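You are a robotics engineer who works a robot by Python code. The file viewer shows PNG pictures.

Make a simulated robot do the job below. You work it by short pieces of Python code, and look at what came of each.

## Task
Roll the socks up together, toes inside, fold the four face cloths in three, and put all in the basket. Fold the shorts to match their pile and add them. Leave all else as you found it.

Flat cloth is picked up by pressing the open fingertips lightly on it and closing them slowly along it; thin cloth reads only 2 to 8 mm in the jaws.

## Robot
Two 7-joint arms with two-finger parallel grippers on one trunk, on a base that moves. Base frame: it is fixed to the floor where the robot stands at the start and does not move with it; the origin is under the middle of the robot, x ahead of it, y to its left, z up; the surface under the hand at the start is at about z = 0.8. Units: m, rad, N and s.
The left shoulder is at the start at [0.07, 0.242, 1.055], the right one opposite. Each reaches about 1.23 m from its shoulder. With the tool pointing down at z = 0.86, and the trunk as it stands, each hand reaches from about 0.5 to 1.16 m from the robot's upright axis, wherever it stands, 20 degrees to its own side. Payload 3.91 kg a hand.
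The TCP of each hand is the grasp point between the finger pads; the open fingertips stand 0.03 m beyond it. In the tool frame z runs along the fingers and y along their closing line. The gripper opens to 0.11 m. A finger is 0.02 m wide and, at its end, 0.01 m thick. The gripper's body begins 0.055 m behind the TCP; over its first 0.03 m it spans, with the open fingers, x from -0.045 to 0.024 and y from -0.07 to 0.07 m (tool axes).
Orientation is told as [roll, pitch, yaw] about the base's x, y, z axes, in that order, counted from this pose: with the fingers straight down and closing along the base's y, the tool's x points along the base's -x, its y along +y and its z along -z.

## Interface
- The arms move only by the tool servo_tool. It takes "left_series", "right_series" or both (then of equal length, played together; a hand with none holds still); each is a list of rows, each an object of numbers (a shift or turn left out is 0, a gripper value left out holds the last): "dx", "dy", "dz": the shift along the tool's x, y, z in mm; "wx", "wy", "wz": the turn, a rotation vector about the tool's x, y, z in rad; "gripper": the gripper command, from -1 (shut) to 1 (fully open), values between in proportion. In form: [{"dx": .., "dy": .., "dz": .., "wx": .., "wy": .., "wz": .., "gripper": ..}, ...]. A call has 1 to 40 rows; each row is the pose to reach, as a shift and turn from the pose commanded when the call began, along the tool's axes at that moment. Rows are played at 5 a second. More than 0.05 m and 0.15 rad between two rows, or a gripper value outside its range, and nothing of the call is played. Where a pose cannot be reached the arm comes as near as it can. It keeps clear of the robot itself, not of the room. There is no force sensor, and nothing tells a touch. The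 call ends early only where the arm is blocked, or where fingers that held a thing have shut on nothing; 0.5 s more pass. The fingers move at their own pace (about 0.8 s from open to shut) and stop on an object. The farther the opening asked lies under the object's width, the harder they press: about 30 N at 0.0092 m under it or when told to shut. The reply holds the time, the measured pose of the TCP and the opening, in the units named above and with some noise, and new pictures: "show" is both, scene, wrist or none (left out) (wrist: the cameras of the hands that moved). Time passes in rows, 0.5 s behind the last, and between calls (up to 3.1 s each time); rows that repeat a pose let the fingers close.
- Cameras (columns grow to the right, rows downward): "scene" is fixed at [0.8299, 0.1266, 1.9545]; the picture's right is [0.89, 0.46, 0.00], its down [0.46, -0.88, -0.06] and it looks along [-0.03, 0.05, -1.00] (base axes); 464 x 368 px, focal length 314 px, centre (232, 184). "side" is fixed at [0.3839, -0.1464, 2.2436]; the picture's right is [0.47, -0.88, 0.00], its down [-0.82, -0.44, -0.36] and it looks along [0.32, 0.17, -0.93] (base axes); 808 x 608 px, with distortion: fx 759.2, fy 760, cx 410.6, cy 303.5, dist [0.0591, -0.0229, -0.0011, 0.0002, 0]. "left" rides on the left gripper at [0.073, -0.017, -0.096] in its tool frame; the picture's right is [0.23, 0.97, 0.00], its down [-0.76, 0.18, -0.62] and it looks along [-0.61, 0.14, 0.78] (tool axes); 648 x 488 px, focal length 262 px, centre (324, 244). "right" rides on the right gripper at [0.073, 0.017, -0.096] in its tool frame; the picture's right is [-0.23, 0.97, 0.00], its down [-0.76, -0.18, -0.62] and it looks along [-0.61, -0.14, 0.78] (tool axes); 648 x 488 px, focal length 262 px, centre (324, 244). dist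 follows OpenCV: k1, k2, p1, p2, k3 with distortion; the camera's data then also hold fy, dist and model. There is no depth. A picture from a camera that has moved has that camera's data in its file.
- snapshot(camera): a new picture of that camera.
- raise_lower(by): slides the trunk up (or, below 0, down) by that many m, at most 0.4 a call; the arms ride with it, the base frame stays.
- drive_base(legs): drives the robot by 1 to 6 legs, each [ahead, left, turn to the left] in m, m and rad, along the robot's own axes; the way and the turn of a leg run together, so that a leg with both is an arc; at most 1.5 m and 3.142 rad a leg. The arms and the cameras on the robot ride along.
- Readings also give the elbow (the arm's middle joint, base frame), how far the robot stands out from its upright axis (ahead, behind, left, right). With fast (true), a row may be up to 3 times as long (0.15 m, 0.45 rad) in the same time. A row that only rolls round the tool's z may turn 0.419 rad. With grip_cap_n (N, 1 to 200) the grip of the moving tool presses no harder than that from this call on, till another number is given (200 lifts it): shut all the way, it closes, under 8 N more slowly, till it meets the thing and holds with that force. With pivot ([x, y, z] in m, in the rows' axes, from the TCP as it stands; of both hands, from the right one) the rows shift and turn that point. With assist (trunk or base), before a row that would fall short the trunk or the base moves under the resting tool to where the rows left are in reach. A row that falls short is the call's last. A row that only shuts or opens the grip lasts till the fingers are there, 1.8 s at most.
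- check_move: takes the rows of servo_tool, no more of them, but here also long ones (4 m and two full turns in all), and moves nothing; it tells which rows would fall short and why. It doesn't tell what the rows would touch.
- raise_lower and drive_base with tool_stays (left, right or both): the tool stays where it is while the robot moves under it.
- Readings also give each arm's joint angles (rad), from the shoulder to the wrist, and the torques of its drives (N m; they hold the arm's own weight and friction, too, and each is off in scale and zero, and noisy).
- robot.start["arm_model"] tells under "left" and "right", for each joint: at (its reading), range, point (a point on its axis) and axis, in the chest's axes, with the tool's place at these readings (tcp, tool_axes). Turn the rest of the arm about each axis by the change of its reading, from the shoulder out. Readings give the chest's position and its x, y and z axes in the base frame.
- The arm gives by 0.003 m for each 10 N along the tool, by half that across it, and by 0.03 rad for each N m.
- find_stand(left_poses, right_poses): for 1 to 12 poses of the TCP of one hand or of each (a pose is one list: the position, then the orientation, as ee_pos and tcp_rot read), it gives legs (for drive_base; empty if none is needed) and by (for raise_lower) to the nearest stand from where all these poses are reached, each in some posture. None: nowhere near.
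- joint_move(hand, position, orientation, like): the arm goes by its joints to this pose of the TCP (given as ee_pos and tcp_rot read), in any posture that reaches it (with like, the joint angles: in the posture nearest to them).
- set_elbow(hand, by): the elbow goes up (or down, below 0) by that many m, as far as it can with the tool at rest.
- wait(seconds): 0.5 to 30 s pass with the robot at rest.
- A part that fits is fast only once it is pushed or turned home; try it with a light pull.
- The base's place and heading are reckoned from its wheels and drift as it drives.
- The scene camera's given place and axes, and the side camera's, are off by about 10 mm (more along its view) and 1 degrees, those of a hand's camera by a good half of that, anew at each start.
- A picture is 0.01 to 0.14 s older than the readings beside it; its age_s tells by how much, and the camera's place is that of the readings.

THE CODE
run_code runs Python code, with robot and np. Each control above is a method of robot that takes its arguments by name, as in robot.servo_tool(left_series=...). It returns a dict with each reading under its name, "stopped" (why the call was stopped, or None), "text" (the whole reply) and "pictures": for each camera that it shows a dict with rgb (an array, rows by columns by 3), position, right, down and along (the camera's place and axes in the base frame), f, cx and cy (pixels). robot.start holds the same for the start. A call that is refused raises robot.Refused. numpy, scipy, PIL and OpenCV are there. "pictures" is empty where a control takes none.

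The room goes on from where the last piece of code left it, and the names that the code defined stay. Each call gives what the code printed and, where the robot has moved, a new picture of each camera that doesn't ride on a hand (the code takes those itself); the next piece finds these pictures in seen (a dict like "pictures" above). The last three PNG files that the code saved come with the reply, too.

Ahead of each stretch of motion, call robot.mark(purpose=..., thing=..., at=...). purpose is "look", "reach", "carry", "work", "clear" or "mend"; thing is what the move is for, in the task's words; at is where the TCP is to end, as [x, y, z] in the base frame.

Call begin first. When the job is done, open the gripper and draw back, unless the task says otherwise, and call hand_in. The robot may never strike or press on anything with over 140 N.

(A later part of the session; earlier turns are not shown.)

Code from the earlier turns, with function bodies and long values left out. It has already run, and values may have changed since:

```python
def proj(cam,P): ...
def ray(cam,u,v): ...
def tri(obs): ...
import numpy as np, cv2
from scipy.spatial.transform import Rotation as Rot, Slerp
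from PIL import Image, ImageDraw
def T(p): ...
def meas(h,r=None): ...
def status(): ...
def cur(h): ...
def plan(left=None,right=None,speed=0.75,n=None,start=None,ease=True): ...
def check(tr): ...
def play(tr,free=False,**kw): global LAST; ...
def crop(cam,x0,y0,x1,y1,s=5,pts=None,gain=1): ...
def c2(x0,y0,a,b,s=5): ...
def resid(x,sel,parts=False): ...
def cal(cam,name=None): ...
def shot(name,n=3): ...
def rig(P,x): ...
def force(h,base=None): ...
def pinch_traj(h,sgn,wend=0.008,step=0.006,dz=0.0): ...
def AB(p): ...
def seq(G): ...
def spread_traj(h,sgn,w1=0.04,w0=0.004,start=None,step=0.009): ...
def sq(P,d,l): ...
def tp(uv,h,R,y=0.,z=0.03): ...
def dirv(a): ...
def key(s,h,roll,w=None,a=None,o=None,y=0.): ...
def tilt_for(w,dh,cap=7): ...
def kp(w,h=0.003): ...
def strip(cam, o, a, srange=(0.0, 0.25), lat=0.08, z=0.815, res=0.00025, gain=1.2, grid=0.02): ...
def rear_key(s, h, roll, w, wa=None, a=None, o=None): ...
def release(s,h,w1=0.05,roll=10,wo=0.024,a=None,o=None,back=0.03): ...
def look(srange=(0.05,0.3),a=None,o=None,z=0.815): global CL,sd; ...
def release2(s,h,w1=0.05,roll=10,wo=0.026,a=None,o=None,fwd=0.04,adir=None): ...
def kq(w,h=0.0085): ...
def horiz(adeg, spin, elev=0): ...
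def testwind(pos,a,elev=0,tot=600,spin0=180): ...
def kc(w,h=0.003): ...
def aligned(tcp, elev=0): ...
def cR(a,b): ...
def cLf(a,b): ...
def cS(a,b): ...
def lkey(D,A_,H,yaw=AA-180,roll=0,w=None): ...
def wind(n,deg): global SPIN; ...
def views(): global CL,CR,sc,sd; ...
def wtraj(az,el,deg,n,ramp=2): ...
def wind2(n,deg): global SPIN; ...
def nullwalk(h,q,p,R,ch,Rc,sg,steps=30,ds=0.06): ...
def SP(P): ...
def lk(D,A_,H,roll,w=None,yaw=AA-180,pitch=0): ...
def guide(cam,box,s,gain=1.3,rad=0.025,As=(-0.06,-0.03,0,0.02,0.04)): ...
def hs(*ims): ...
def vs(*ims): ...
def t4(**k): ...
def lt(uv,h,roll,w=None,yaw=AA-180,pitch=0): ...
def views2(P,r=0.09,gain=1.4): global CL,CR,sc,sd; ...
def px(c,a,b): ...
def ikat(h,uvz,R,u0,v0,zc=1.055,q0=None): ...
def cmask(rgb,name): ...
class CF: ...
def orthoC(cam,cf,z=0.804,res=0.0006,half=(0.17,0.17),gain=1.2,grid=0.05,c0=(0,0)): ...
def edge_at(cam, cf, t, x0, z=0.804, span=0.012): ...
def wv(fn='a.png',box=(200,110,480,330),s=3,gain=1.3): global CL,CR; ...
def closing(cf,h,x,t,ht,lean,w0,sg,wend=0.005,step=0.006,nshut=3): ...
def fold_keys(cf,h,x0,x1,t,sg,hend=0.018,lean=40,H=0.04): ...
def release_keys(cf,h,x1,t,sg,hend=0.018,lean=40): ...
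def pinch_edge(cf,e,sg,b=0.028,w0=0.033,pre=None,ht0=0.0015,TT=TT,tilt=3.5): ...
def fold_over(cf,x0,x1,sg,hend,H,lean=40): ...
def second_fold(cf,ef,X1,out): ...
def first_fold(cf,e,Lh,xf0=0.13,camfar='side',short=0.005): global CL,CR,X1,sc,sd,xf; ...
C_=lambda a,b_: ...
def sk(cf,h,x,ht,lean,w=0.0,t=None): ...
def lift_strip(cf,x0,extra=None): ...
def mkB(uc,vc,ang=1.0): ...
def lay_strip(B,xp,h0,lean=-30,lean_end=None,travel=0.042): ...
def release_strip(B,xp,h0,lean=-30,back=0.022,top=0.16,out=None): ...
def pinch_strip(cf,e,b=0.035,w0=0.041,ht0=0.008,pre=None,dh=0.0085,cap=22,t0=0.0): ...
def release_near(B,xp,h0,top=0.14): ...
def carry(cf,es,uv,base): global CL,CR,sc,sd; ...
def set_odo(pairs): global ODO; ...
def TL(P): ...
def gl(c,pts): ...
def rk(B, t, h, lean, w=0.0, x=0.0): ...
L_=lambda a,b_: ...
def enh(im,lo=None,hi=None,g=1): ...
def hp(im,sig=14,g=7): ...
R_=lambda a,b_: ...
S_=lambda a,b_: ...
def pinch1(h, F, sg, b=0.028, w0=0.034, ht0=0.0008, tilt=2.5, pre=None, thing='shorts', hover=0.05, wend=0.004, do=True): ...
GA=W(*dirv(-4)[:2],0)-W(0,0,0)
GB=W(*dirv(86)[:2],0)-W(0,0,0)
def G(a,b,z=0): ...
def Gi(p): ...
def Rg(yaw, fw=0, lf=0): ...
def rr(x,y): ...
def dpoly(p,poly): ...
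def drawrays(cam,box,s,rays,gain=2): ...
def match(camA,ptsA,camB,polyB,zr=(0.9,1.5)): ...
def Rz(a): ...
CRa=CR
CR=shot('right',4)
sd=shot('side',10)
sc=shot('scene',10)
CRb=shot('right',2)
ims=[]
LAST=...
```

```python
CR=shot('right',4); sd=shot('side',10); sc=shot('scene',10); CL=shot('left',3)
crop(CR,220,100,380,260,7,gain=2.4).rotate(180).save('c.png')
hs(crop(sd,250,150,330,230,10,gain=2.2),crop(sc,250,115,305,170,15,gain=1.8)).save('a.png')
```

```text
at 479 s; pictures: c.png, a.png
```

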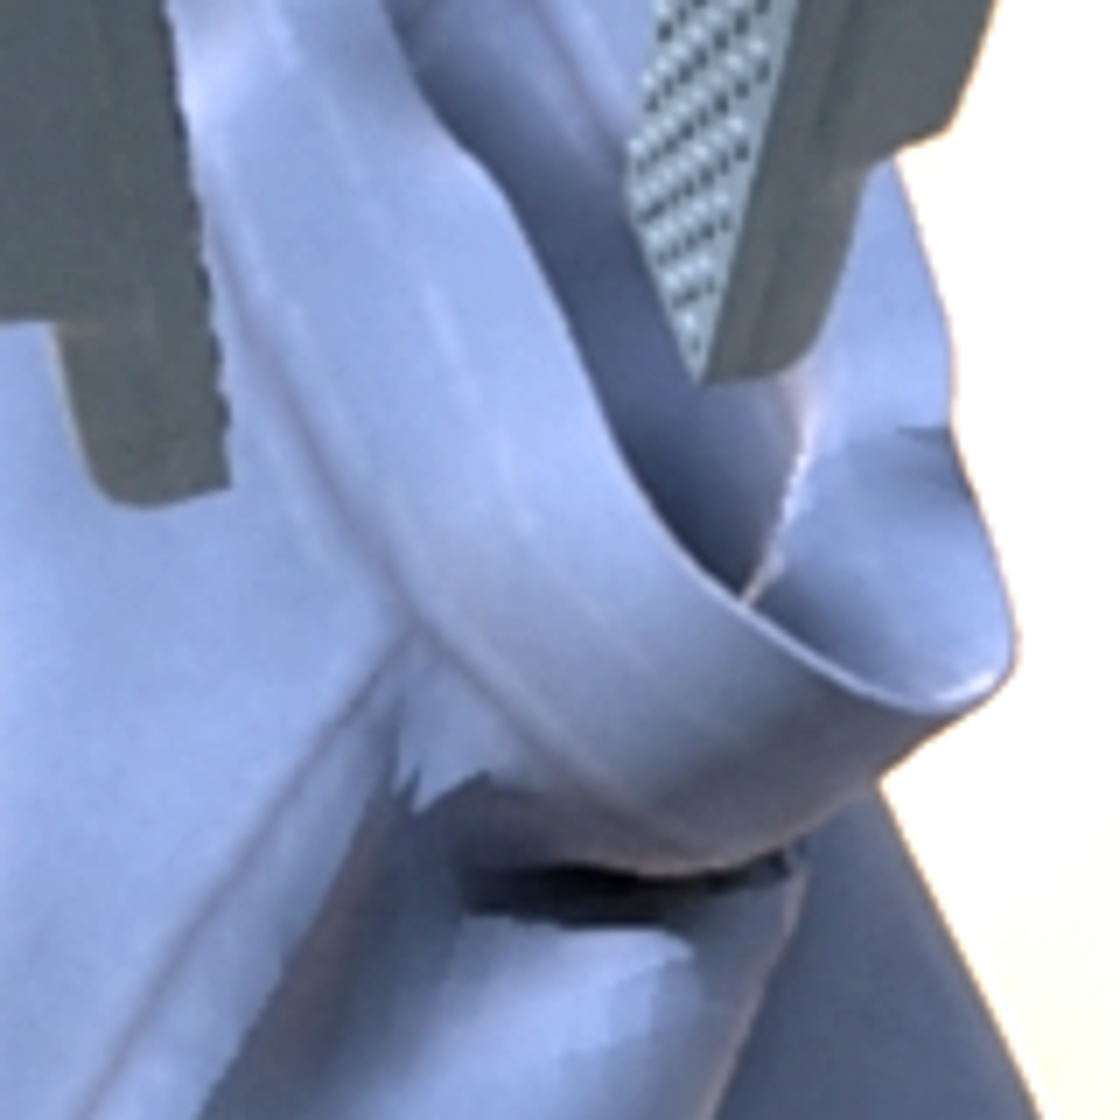

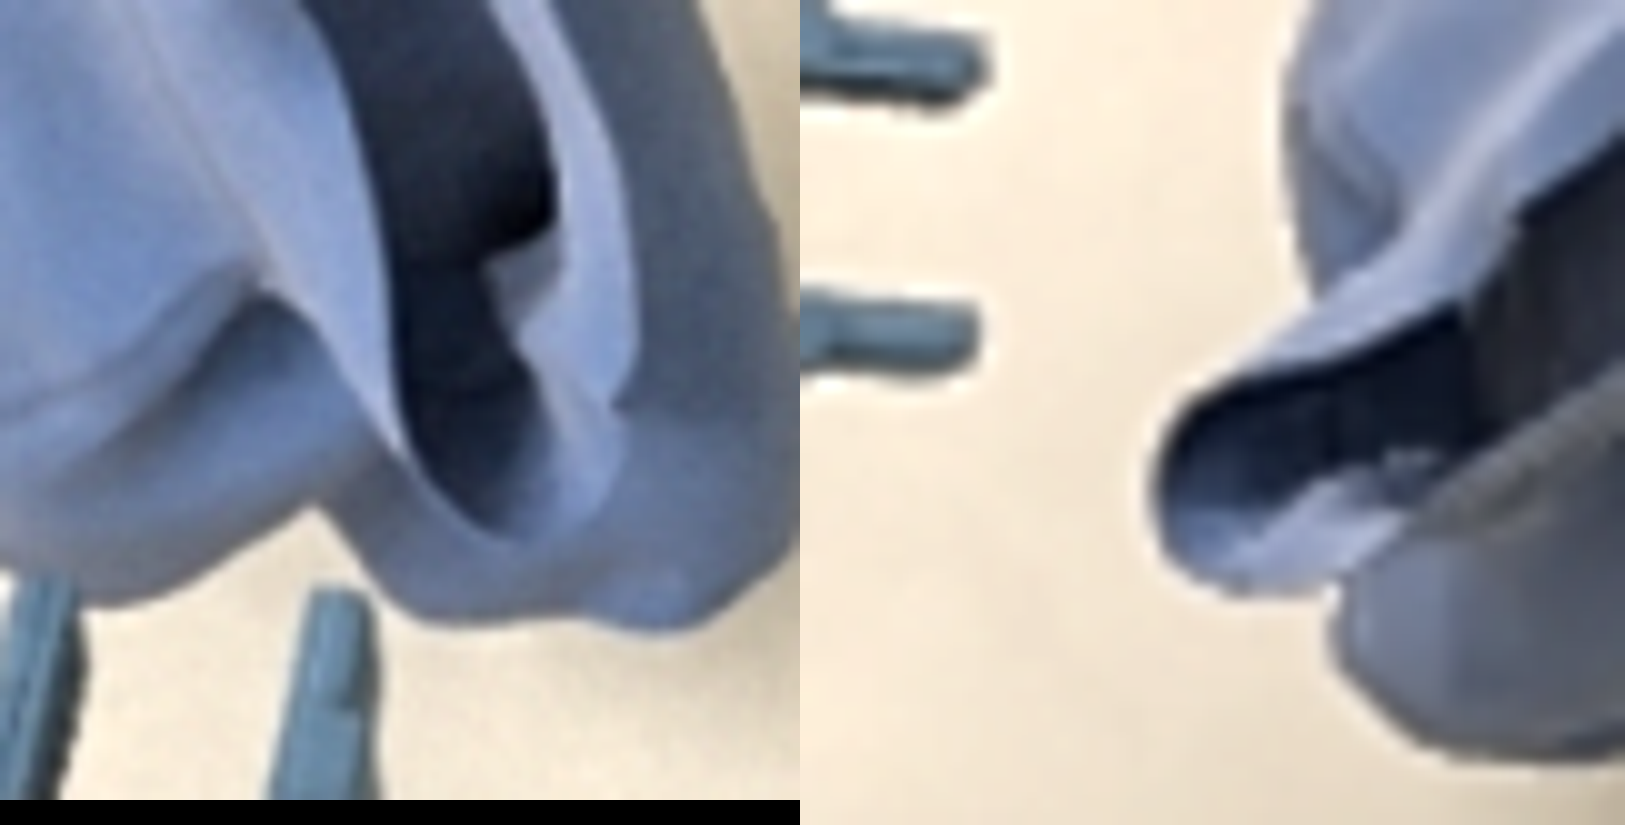

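```python
def rr(x,y): return (380-x/7-0.5,260-y/7-0.5)
p,R=meas('right'); w=LAST['right_gripper_width']
for s_ in (1,-1):
    P=p+0.03*R[:,2]+s_*(w/2+0.005)*R[:,1]; print('tip',Gi(P).round(3),'side',(proj(sd,P)+0.5-[250,150])*10,'scene',(proj(sc,P)+0.5-[250,115])*15)
J,e=tri([(CR,*rr(420,622)),(sd,*c2(250,150,258,255,10))]); print('J',Gi(J).round(3),e,(proj(sc,J)+0.5-[250,115])*15)
eR=[rr(*q) for q in [(420,90),(490,180),(560,320),(610,440),(680,550),(750,608),(830,680),(920,712),(1000,680),(1015,630),(985,520),(952,430),(945,300)]]
nearS=[c2(250,150,x,y,10) for x,y in [(300,0),(345,90),(380,220),(390,350),(405,450),(450,515),(510,545),(580,530),(620,470),(625,420),(638,340),(630,200),(580,100)]]
nearC=[c2(250,115,x-800,y,15) for x,y in [(1620,135),(1520,215),(1510,250),(1460,305),(1340,355),(1240,375),(1185,410),(1155,480),(1170,550),(1230,590),(1320,590),(1400,520),(1500,440),(1620,370)]]
E=[]
for u,v in eR:
    d=ray(CR,u,v); ts=np.arange(0.14,0.28,0.001); Ps=CR['position']+ts[:,None]*d
    e1=np.array([dpoly(proj(sd,P),np.array(nearS)) for P in Ps]); e2=np.array([dpoly(proj(sc,P),np.array(nearC)) for P in Ps])*1.7; e=np.hypot(e1,e2)
    ii=[i for i in range(1,len(e)-1) if e[i]<e[i-1] and e[i]<=e[i+1] and e[i]<4]
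    print((round(u),round(v)),[(Gi(Ps[i]).round(3).tolist(),float(round(e1[i],1)),float(round(e2[i],1))) for i in ii])
```

```text
tip [0.681 0.106 1.151] side [ 58.84  584.705] scene [190.203  78.26 ]
tip [0.711 0.07  1.151] side [346.367 594.712] scene [186.576 343.042]
J [0.751 0.134 1.134] [0.33451852411487504, 0.1479188023939874] [588.858 238.347]
(320, 247) [([0.768, 0.127, 1.199], 0.5, 0.1)]
(310, 234) [([0.768, 0.12, 1.184], 0.7, 0.2)]
(300, 214) [([0.762, 0.113, 1.163], 0.0, 0.1)]
(292, 197) [([0.757, 0.108, 1.148], 0.2, 0.0)]
(282, 181) [([0.747, 0.098, 1.134], 0.1, 0.2)]
(272, 173) [([0.744, 0.091, 1.127], 0.5, 0.5)]
(261, 162) [([0.745, 0.085, 1.118], 1.1, 0.5)]
(248, 158) [([0.747, 0.079, 1.114], 0.8, 0.5), ([0.787, 0.094, 1.112], 3.5, 1.8)]
(237, 162) [([0.754, 0.073, 1.115], 1.4, 1.0), ([0.781, 0.082, 1.114], 0.3, 0.1)]
(234, 170) [([0.755, 0.07, 1.119], 1.8, 1.5), ([0.758, 0.071, 1.119], 2.4, 0.1), ([0.777, 0.077, 1.118], 0.2, 0.0)]
(239, 185) [([0.781, 0.078, 1.13], 0.5, 0.2)]
(244, 198) [([0.783, 0.079, 1.14], 0.8, 0.1)]
(244, 217) [([0.782, 0.075, 1.155], 0.0, 0.2)]
at 479 s; pictures: none, as the robot has not moved
```

```python
Rs=Rz(-22)@Rg(90,0,68); E=G(0.753,0.106,1.146); nin=0.927*GA-0.375*GB
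tg=E-nin*0.007
pre=tg-Rs[:,2]*(0.03+0.022)
tr=plan(right=[(pre-Rs[:,2]*0.012-nin*0.012,Rz(-32)@Rg(90,0,69),0.033),(pre,Rs,0.032)],speed=0.6)
tr=plan(right=[(tg,Rs,0.032)],n=4,start=tr); print(len(tr['right'])); r=check(tr)
robot.mark(purpose='reach',thing='shorts',at=tg.tolist())
if 'every row' in r['text']:
    play(tr); status(); print(LAST['right_elbow'])
CR=shot('right',2); sd=shot('side',4); sc=shot('scene',4)
crop(CR,220,100,420,300,5,gain=2.4).rotate(180).save('c.png')
hs(crop(sd,250,150,330,230,10,gain=2.2),crop(sc,250,115,305,170,15,gain=1.8)).save('a.png')
```

```text
10
every row is in reach
left T [0.81  0.557 1.48 ] err mm [-0.1  3.8 -0.3] rot err [-0.004  0.001 -0.003] w 0.0027 q [ 2.46  0.52 -2.14  1.44  2.3  -1.63  2.25]
right T [0.753 0.488 1.147] err mm [0.8 1.8 1.2] rot err [-0.001 -0.002 -0.001] w 0.0331 q [ 1.68  0.63 -1.76  2.    1.   -0.29  0.64]
clock 481.9 stopped None chest [0.012 0.433 1.254]
[0.443, -0.246, 1.299]
at 483 s; pictures: scene, side, c.png, a.png
```

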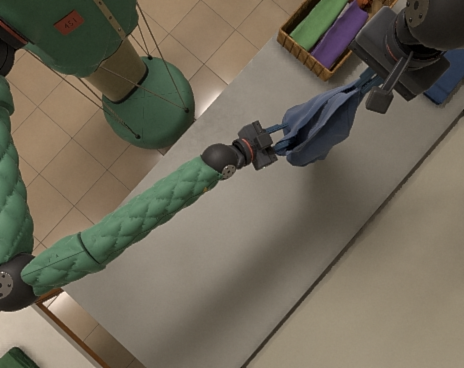

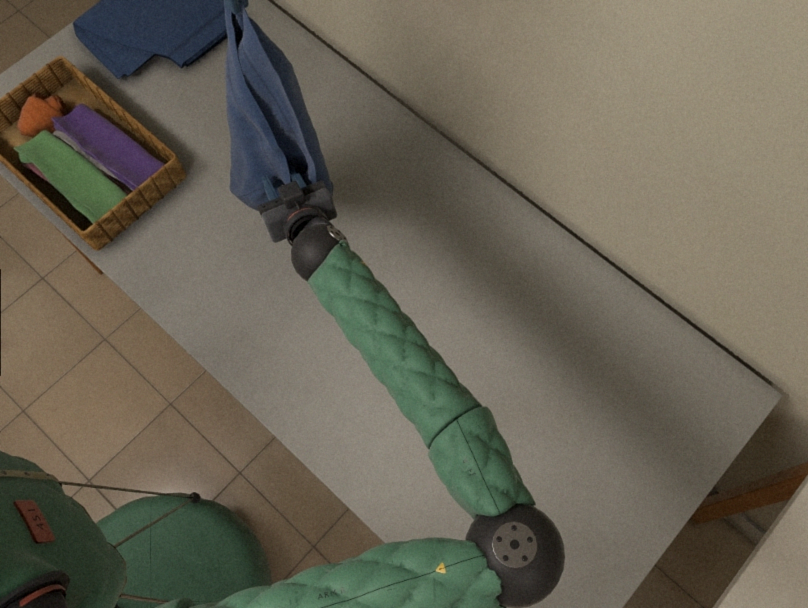

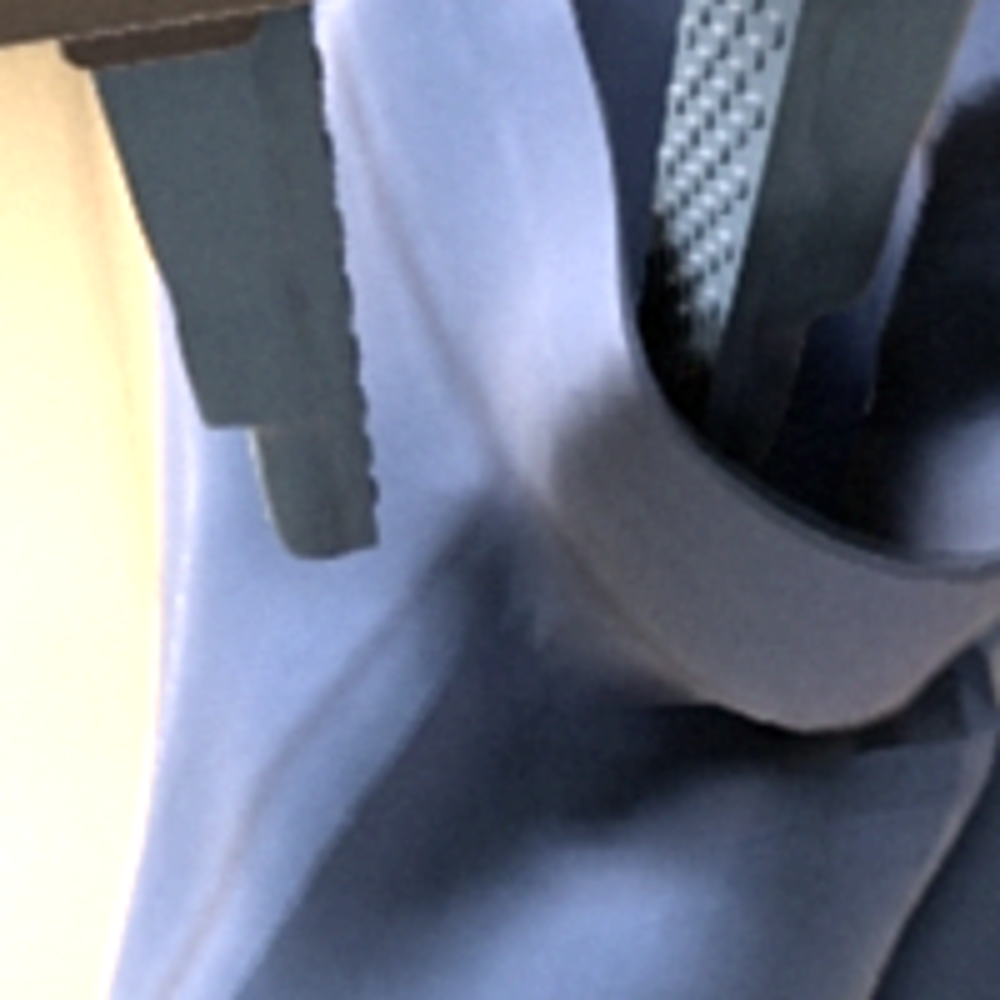

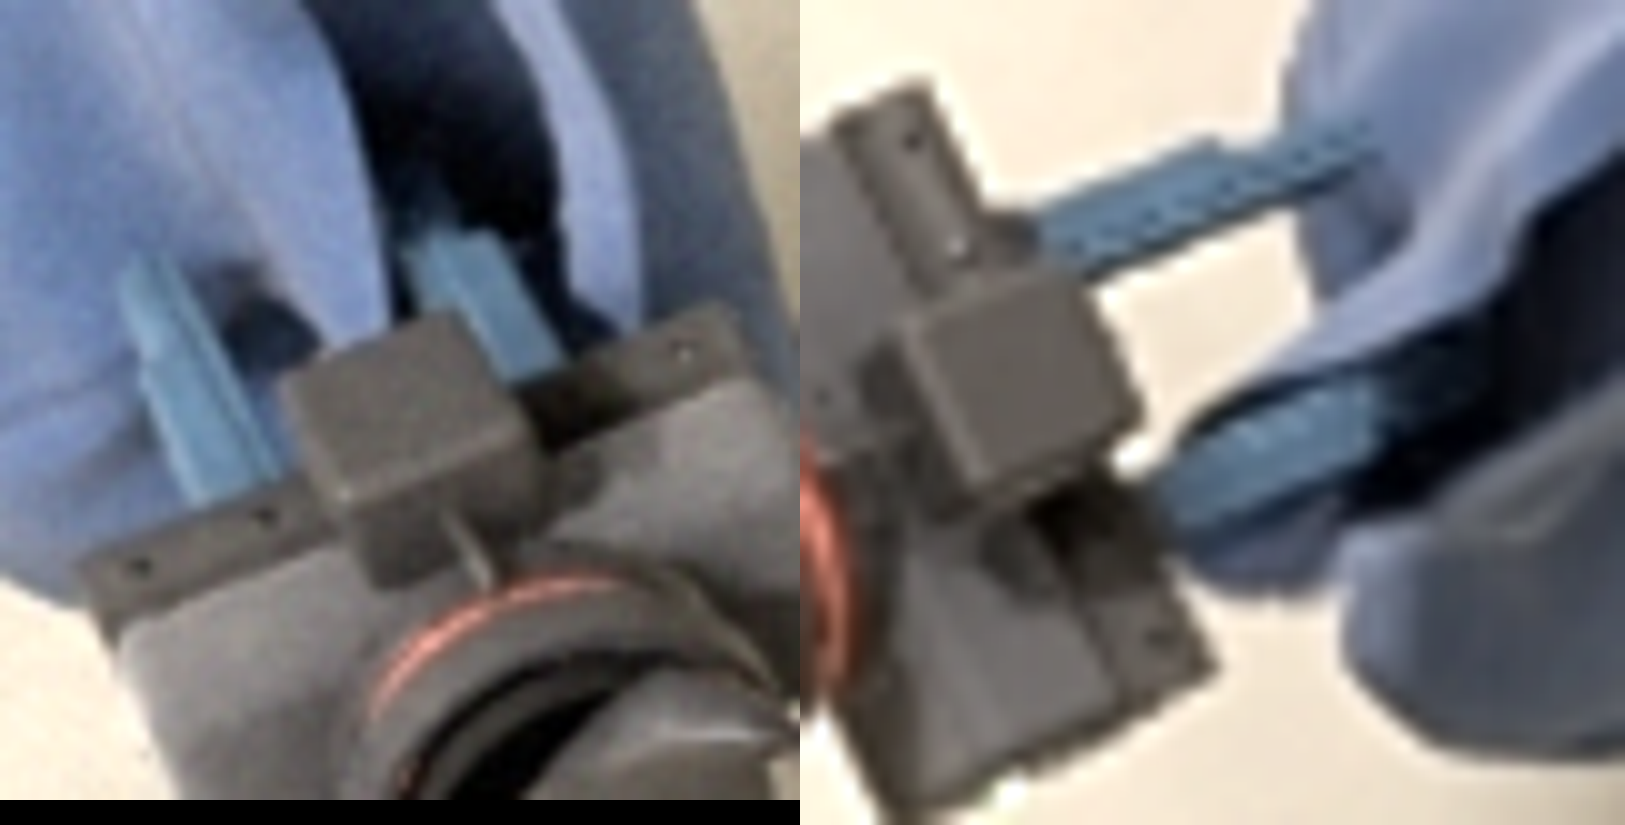

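```python
def tipk(abz,R,w): return (G(*abz)-0.03*R[:,2],R,w)
tg2=tg+nin*0.003+Rs[:,2]*0.004
robot.mark(purpose='reach',thing='shorts',at=tg2.tolist())
play({'right':[(tg2,Rs,0.015),(tg2,Rs,0),(tg2,Rs,0),(tg2,Rs,0)]}); print(LAST['right_gripper_width'])
CR=shot('right',1); crop(CR,220,100,420,300,4,gain=2.4).rotate(180).save('c.png')
trS=plan(right=[tipk((0.78,0.02,1.21),Rg(80,0,45),0),tipk((0.79,-0.05,1.35),Rg(95,0,15),0),tipk((0.79,-0.04,1.42),Rg(105,0,0),0)],
        left=[tipk((0.80,0.21,1.43),Rg(88,0,-5),0),tipk((0.80,0.24,1.33),Rg(88,0,-20),0),tipk((0.80,0.18,1.20),Rg(85,0,-40),0)],speed=0.6)
print(len(trS['left']),[round(np.linalg.norm(l[0]+0.03*l[1][:,2]-r[0]-0.03*r[1][:,2]),3) for l,r in zip(trS['left'],trS['right'])]); check(trS)
for h in ('left','right'):
    q=np.array(LAST[h+'_joint angles'])
    for k in trS[h][::3]+[trS[h][-1]]:
        q,e,el=ikat(h,T(k[0]),k[1],0.0,0.43,1.255,q0=q); print(h,np.round(q,2),np.round(e,4),el.round(2))
```

```text
0.0021
16 [np.float64(0.311), np.float64(0.301), np.float64(0.29), np.float64(0.276), np.float64(0.265), np.float64(0.262), np.float64(0.255), np.float64(0.254), np.float64(0.249), np.float64(0.251), np.float64(0.261), np.float64(0.274), np.float64(0.279), np.float64(0.289), np.float64(0.3), np.float64(0.311)]
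every row is in reach
left [ 2.39  0.46 -2.12  1.38  2.32 -1.61  2.2 ] 0.0 [0.42 0.88 1.61]
left [ 2.36  0.55 -2.11  1.44  2.34 -1.53  2.18] 0.0 [0.42 0.93 1.58]
left [ 2.29  0.65 -2.1   1.52  2.37 -1.4   2.16] 0.0 [0.42 0.97 1.54]
left [ 2.2   0.72 -2.07  1.59  2.4  -1.25  2.12] 0.0 [0.43 1.   1.5 ]
left [ 2.1   0.75 -2.04  1.64  2.44 -1.11  2.06] 0.0 [0.44 1.02 1.46]
left [ 2.02  0.77 -2.01  1.66  2.48 -1.02  2.  ] 0.0 [0.45 1.03 1.42]
left [ 2.02  0.77 -2.01  1.66  2.48 -1.02  2.  ] 0.0 [0.45 1.03 1.42]
right [ 1.83  0.69 -1.94  1.99  1.21 -0.19  0.52] 0.0 [ 0.5  -0.13  1.36]
right [ 1.68  0.77 -1.62  1.9   1.9  -0.64 -0.23] 0.0001 [ 0.48 -0.16  1.3 ]
right [ 1.77  0.76 -1.58  1.77  2.11 -1.06 -0.43] 0.0 [ 0.48 -0.16  1.34]
right [ 1.93  0.7  -1.61  1.67  2.09 -1.38 -0.52] 0.0 [ 0.48 -0.13  1.41]
right [ 2.05  0.61 -1.64  1.56  2.06 -1.64 -0.66] 0.0 [ 0.48 -0.09  1.47]
right [ 2.11  0.52 -1.66  1.47  2.03 -1.8  -0.78] 0.0 [ 0.49 -0.05  1.51]
right [ 2.11  0.52 -1.66  1.47  2.03 -1.8  -0.78] 0.0 [ 0.49 -0.05  1.51]
at 486 s; pictures: scene, side, c.png
```

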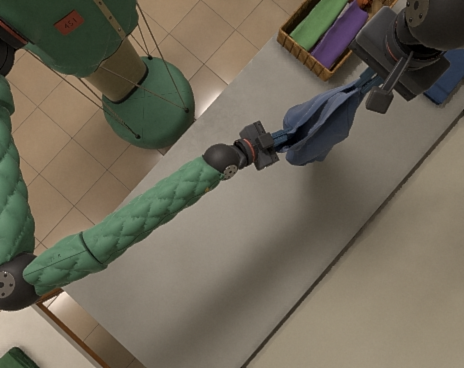

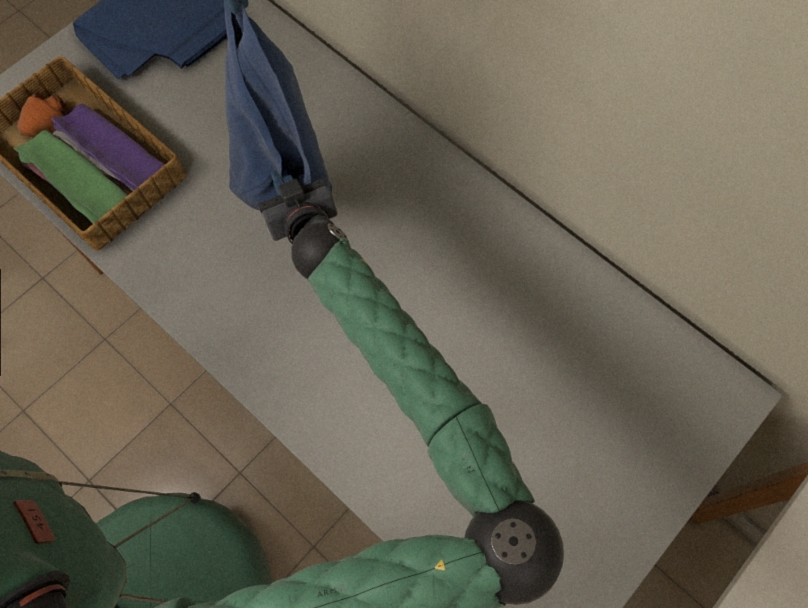

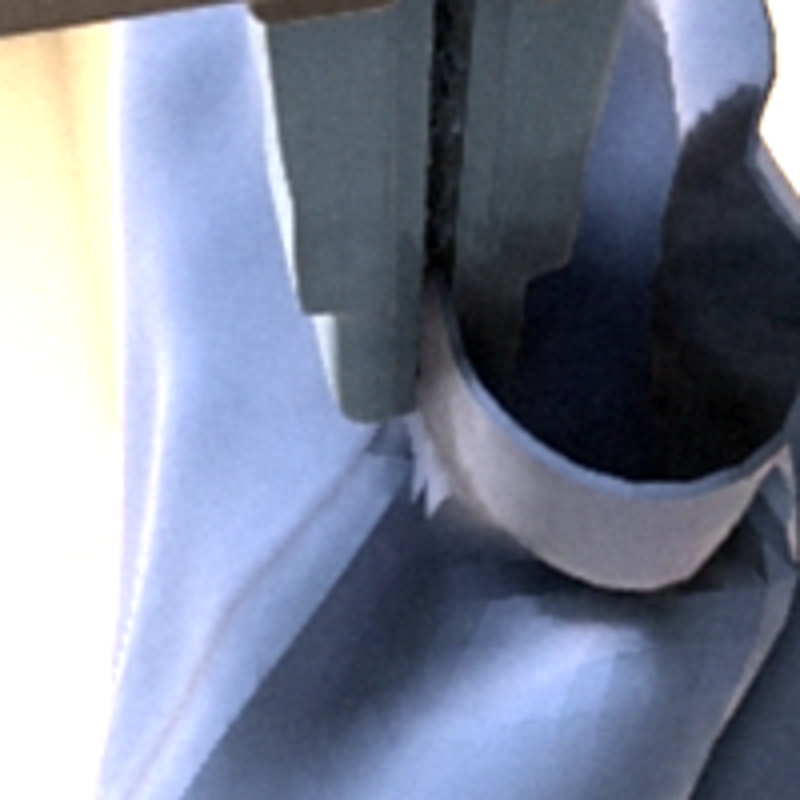

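```python
robot.mark(purpose='mend',thing='shorts',at=trS['right'][-1][0].tolist())
ok=play(trS); status()
if ok and LAST['right_gripper_width']>0.001:
    p,R,_=cur('left')
    tr={'left':[(p,R,0.02),(p-0.012*R[:,2],R,0.035)]}
    tr=plan(left=[(p-0.05*R[:,2]+0.02*GB,Rg(70,0,-45),0.05),(G(0.79,0.27,1.19),Rg(0,0,-58),0.07),(G(0.79,0.25,1.12),Rg(-90,0,-68),0.08)],speed=0.95,start=tr)
    print(len(tr['left'])); r=check(tr)
    robot.mark(purpose='reach',thing='shorts',at=G(0.79,0.08,1.06).tolist())
    if 'every row' in r['text']: play(tr); status(); print(LAST['left_elbow'])
CL=shot('left',1);CR=shot('right',1)
hs(Image.fromarray(CL['rgb']).rotate(180),Image.fromarray(CR['rgb'])).save('b.png')
```

```text
left T [0.812 0.576 1.226] err mm [0.4 2.9 2.6] rot err [-0.015  0.009  0.006] w 0.0027 q [ 2.08  0.87 -2.04  1.73  2.46 -1.    2.04]
right T [0.785 0.34  1.448] err mm [-0.5  5.4 -2.5] rot err [0.    0.003 0.002] w 0.0021 q [ 2.2   0.44 -1.76  1.45  2.12 -1.72 -0.83]
clock 489.5 stopped None chest [0.013 0.436 1.254]
24
every row is in reach
Traceback (most recent call last):
  File "code183", line 10, in <module>
    if 'every row' in r['text']: play(tr); status(); print(LAST['left_elbow'])
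                                 ~~~~^^^^
  File "code7", line 60, in play
    LAST=robot.servo_tool(**{h+'_series':rows_of(h,t) for h,t in part.items()},**kw)
Refused: row 9 steps farther than a row can; nothing moved
at 490 s; pictures: scene, side
```

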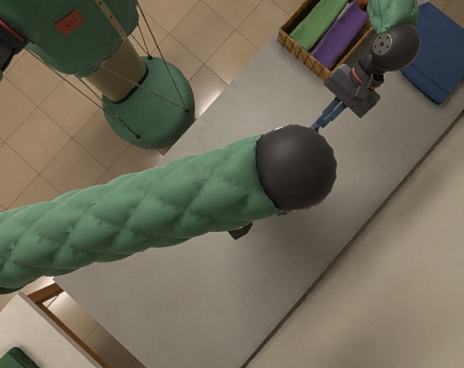

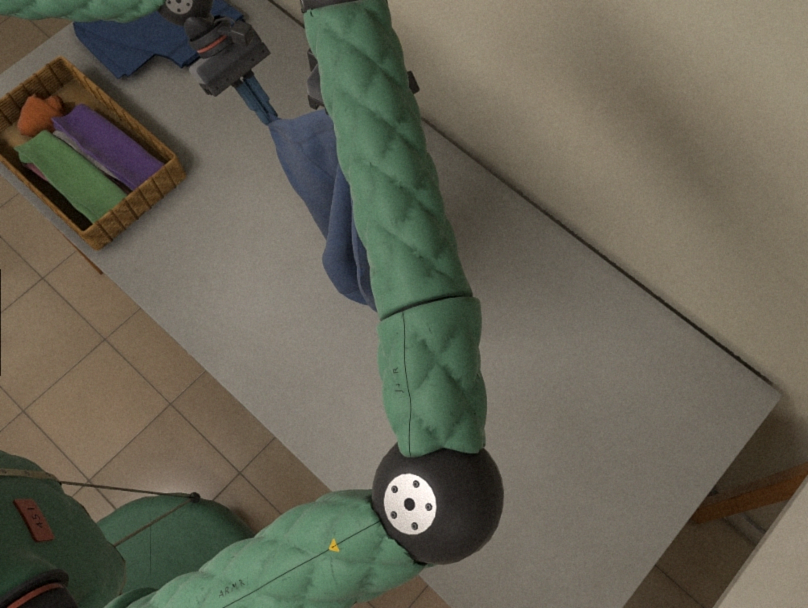

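```python
CL=shot('left',1);CR=shot('right',1); i0=hs(Image.fromarray(CL['rgb']),Image.fromarray(CR['rgb']))
p,R,_=cur('left')
tr={'left':[(p,R,0.02),(p-0.012*R[:,2],R,0.035)]}
tr=plan(left=[(p-0.05*R[:,2]+0.02*GB,Rg(70,0,-45),0.05),(G(0.79,0.27,1.19),Rg(0,0,-58),0.07),(G(0.79,0.25,1.12),Rg(-90,0,-68),0.08)],speed=0.82,start=tr)
def steps(t): 
    return max(np.linalg.norm(a[0]-b[0]) for a,b in zip(t[:-1],t[1:])),max(Rot.from_matrix(a[1].T@b[1]).magnitude() for a,b in zip(t[:-1],t[1:]))
print(len(tr['left']),steps(tr['left']))
robot.mark(purpose='reach',thing='shorts',at=G(0.79,0.08,1.06).tolist())
play(tr); status(); print(LAST['left_elbow'])
CL=shot('left',1);CR=shot('right',1)
vs(i0,hs(Image.fromarray(CL['rgb']).rotate(180),Image.fromarray(CR['rgb']))).save('b.png')
```

```text
28 (np.float64(0.018027454166730968), 0.14599975171901933)
left T [0.806 0.626 1.119] err mm [ 0.8  1.5 -0.7] rot err [-0.005  0.     0.002] w 0.08 q [ 1.28  1.05 -1.29  1.72  2.51 -0.99 -1.25]
right T [0.785 0.338 1.45 ] err mm [-0.4  3.1  0.2] rot err [0.004 0.002 0.   ] w 0.0021 q [ 2.2   0.44 -1.76  1.44  2.12 -1.72 -0.83]
clock 500.2 stopped None chest [0.013 0.435 1.255]
[0.657, 0.972, 1.181]
at 500 s; pictures: scene, side, b.png
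```

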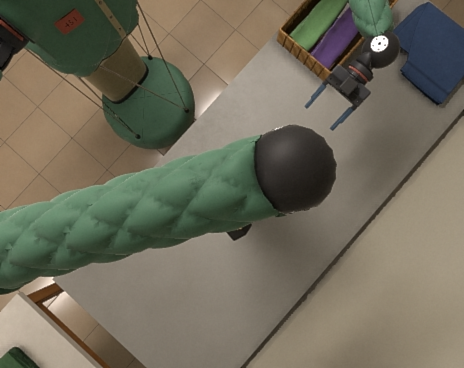

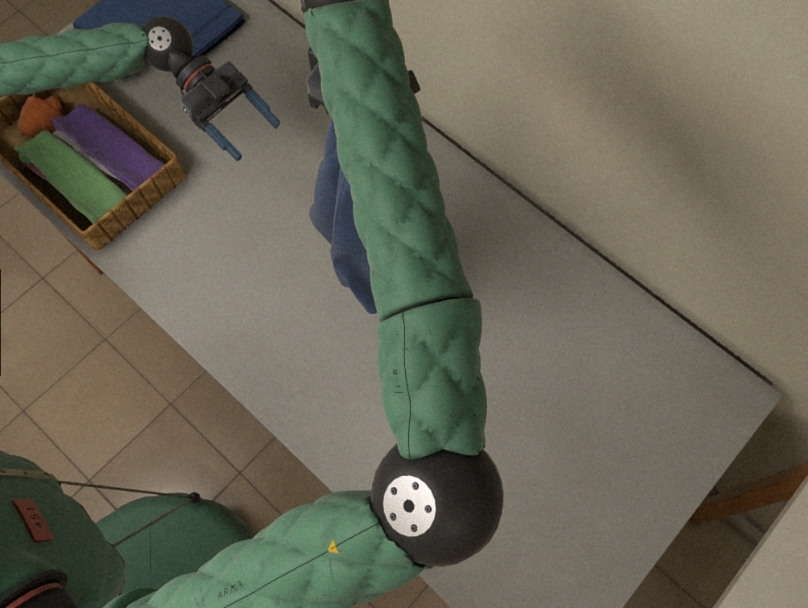

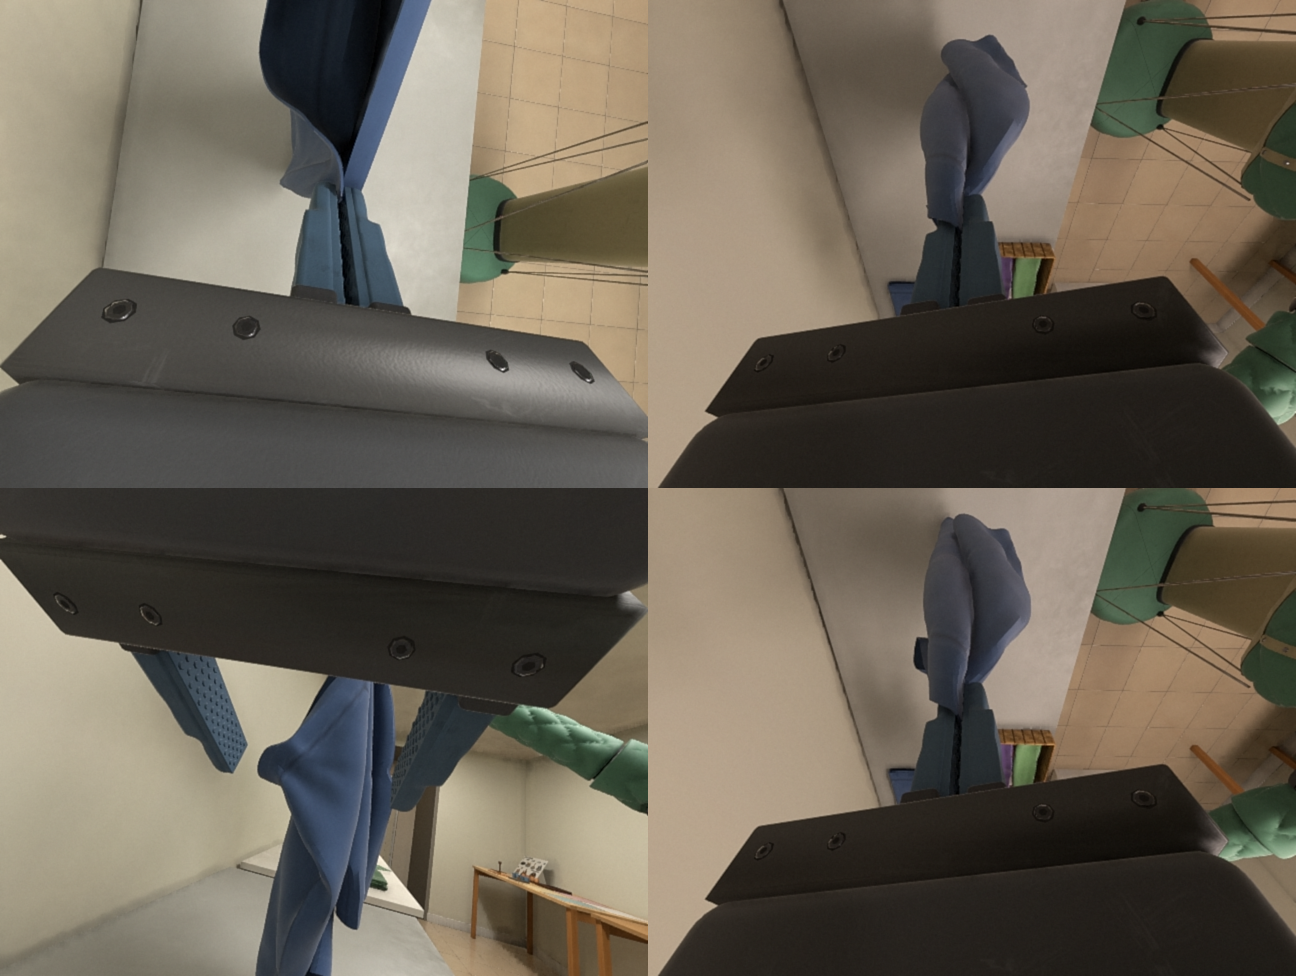

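```python
CL=shot('left',6);CR=shot('right',6)
a=crop(CL,240,60,410,310,5,gain=1).rotate(180); hs(enh(a),hp(a,8,8)).save('a.png')
b=crop(CR,255,110,345,240,8,gain=1); hs(enh(b),crop(CR,255,110,345,240,8,gain=2.5)).save('b.png')
P,e=tri([(CL,648-259-0.5,488-(769-488)-0.5),(CR,914-648,655-488)]); print(Gi(P),e)
```

```text
[0.878 0.062 1.12 ] [0.7440594675094622, 0.506131851177365]
at 501 s; pictures: a.png, b.png
```

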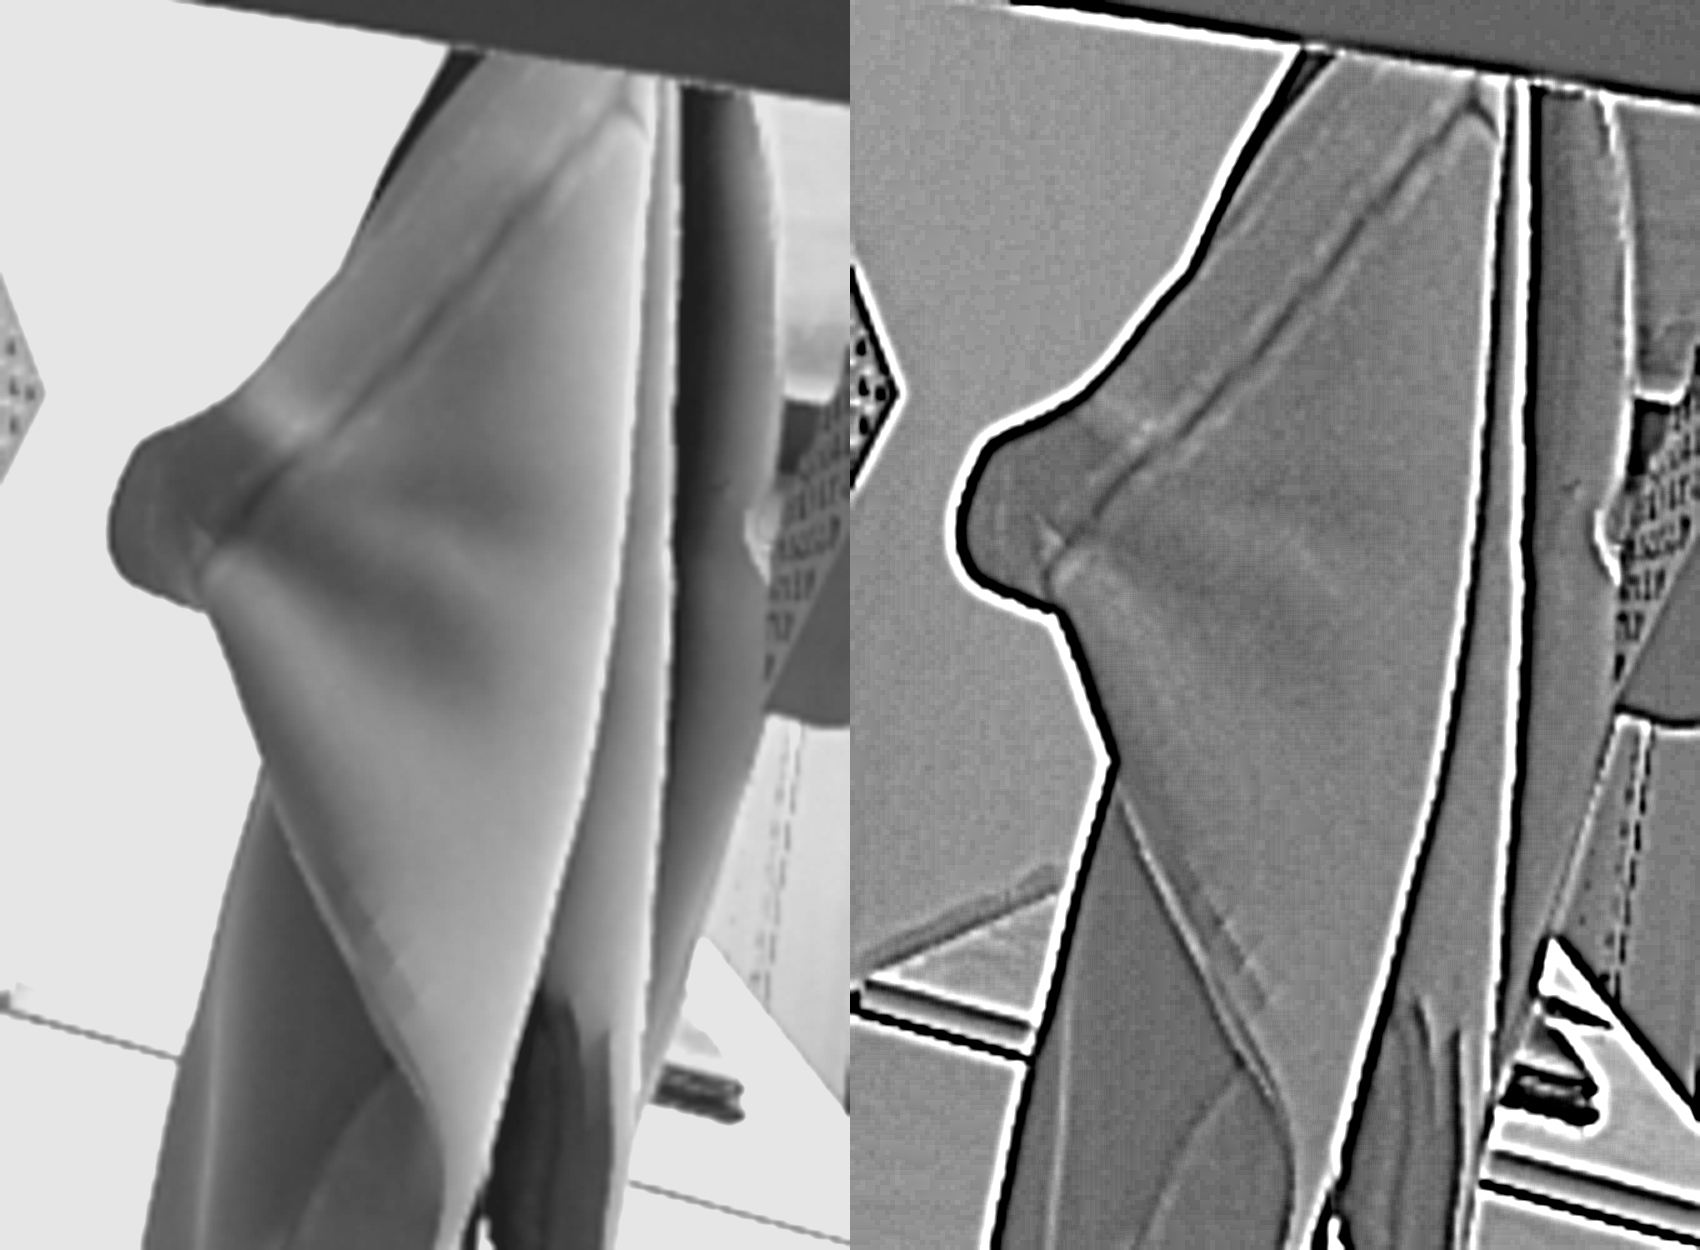

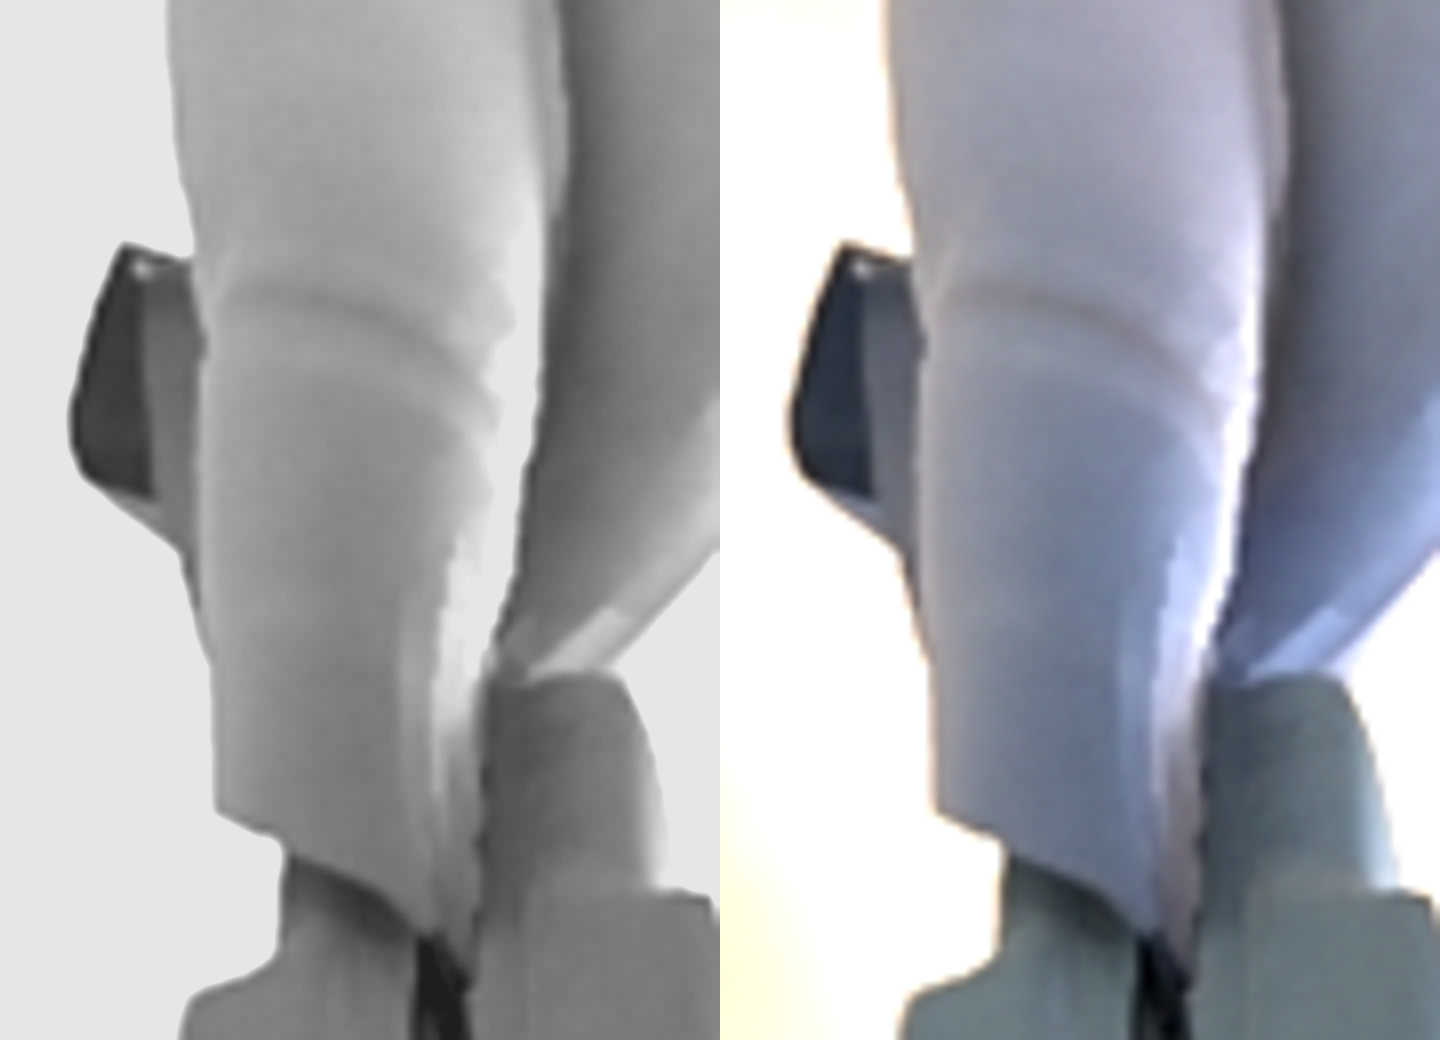

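```python
tr=plan(right=[tipk((0.83,-0.02,1.43),Rg(180),0)],speed=0.6); print(len(tr['right']),steps(tr['right'])); r=check(tr)
robot.mark(purpose='work',thing='shorts',at=tr['right'][-1][0].tolist())
if 'every row' in r['text']: play(tr); status(); print(LAST['right_elbow'])
CL=shot('left',1);CR=shot('right',1)
hs(Image.fromarray(CL['rgb']).rotate(180),Image.fromarray(CR['rgb'])).save('b.png')
```

```text
15 (np.float64(0.0037490686587880843), 0.1070908529419449)
every row is in reach
left T [0.806 0.626 1.12 ] err mm [ 0.5  1.4 -0.3] rot err [-0.005 -0.     0.003] w 0.08 q [ 1.28  1.05 -1.29  1.73  2.51 -0.99 -1.25]
right T [0.826 0.354 1.461] err mm [-0.4  1.8  1.3] rot err [-0.002  0.004 -0.004] w 0.0021 q [ 2.08  0.37 -1.58  1.3   1.98 -1.85 -2.15]
clock 504.9 stopped None chest [0.013 0.436 1.254]
[0.478, -0.123, 1.506]
at 505 s; pictures: scene, side, b.png
```

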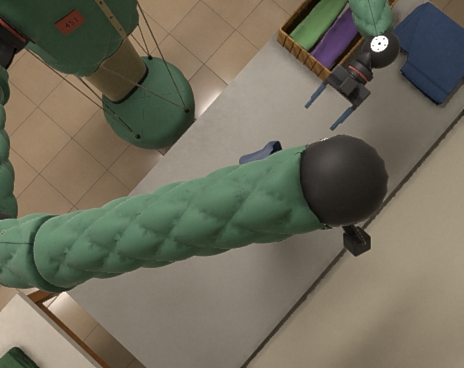

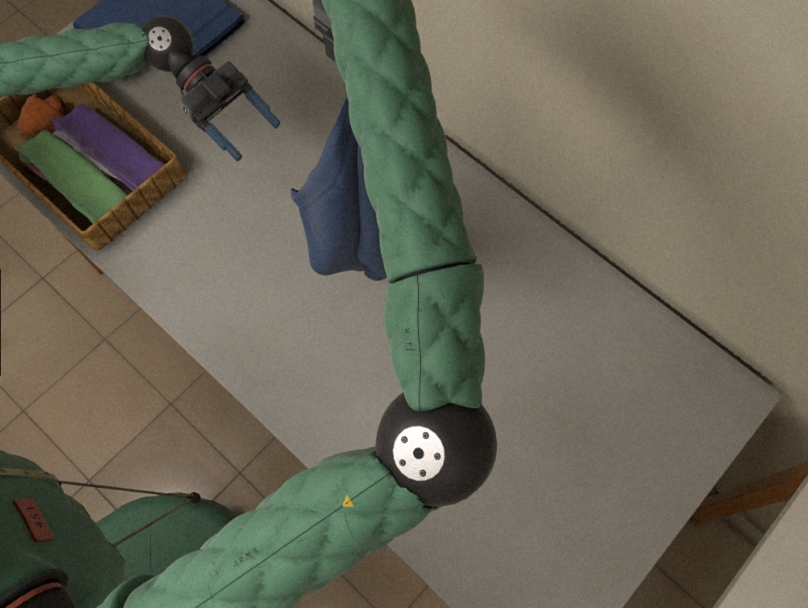

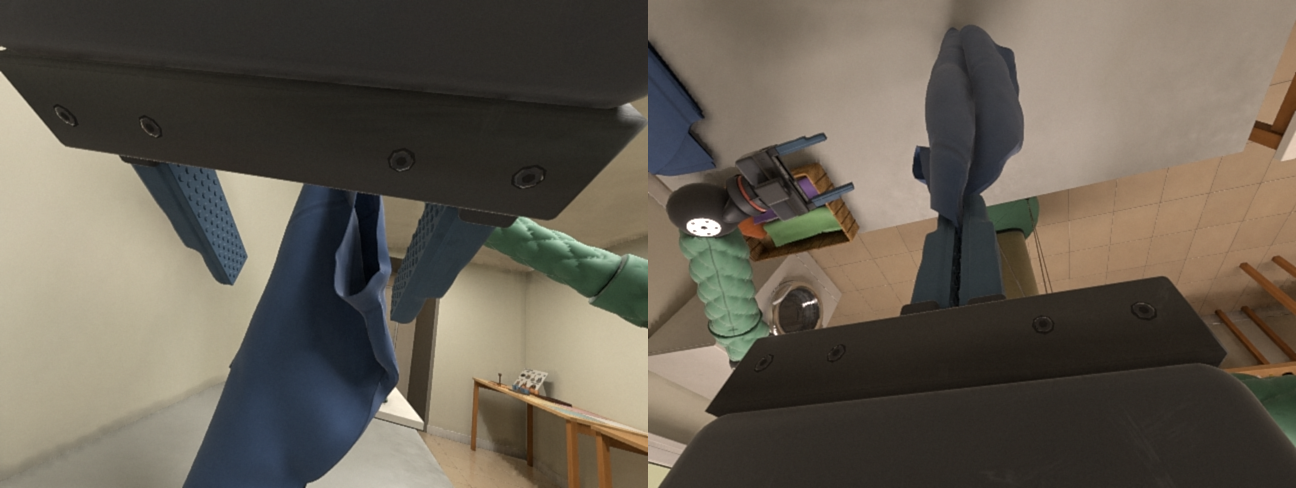

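```python
CLa=CL
CL=shot('left',4);CR=shot('right',4); sd=shot('side',6)
a=crop(CL,230,90,340,300,5,gain=1).rotate(180); hs(enh(crop(CLa,230,90,340,300,5,gain=1).rotate(180)),enh(a),hp(a,8,8)).save('a.png')
hs(crop(CR,255,130,305,200,12,gain=2.5),crop(sd,280,160,340,230,12,gain=2.5)).save('b.png')
```

```text
at 507 s; pictures: a.png, b.png
```

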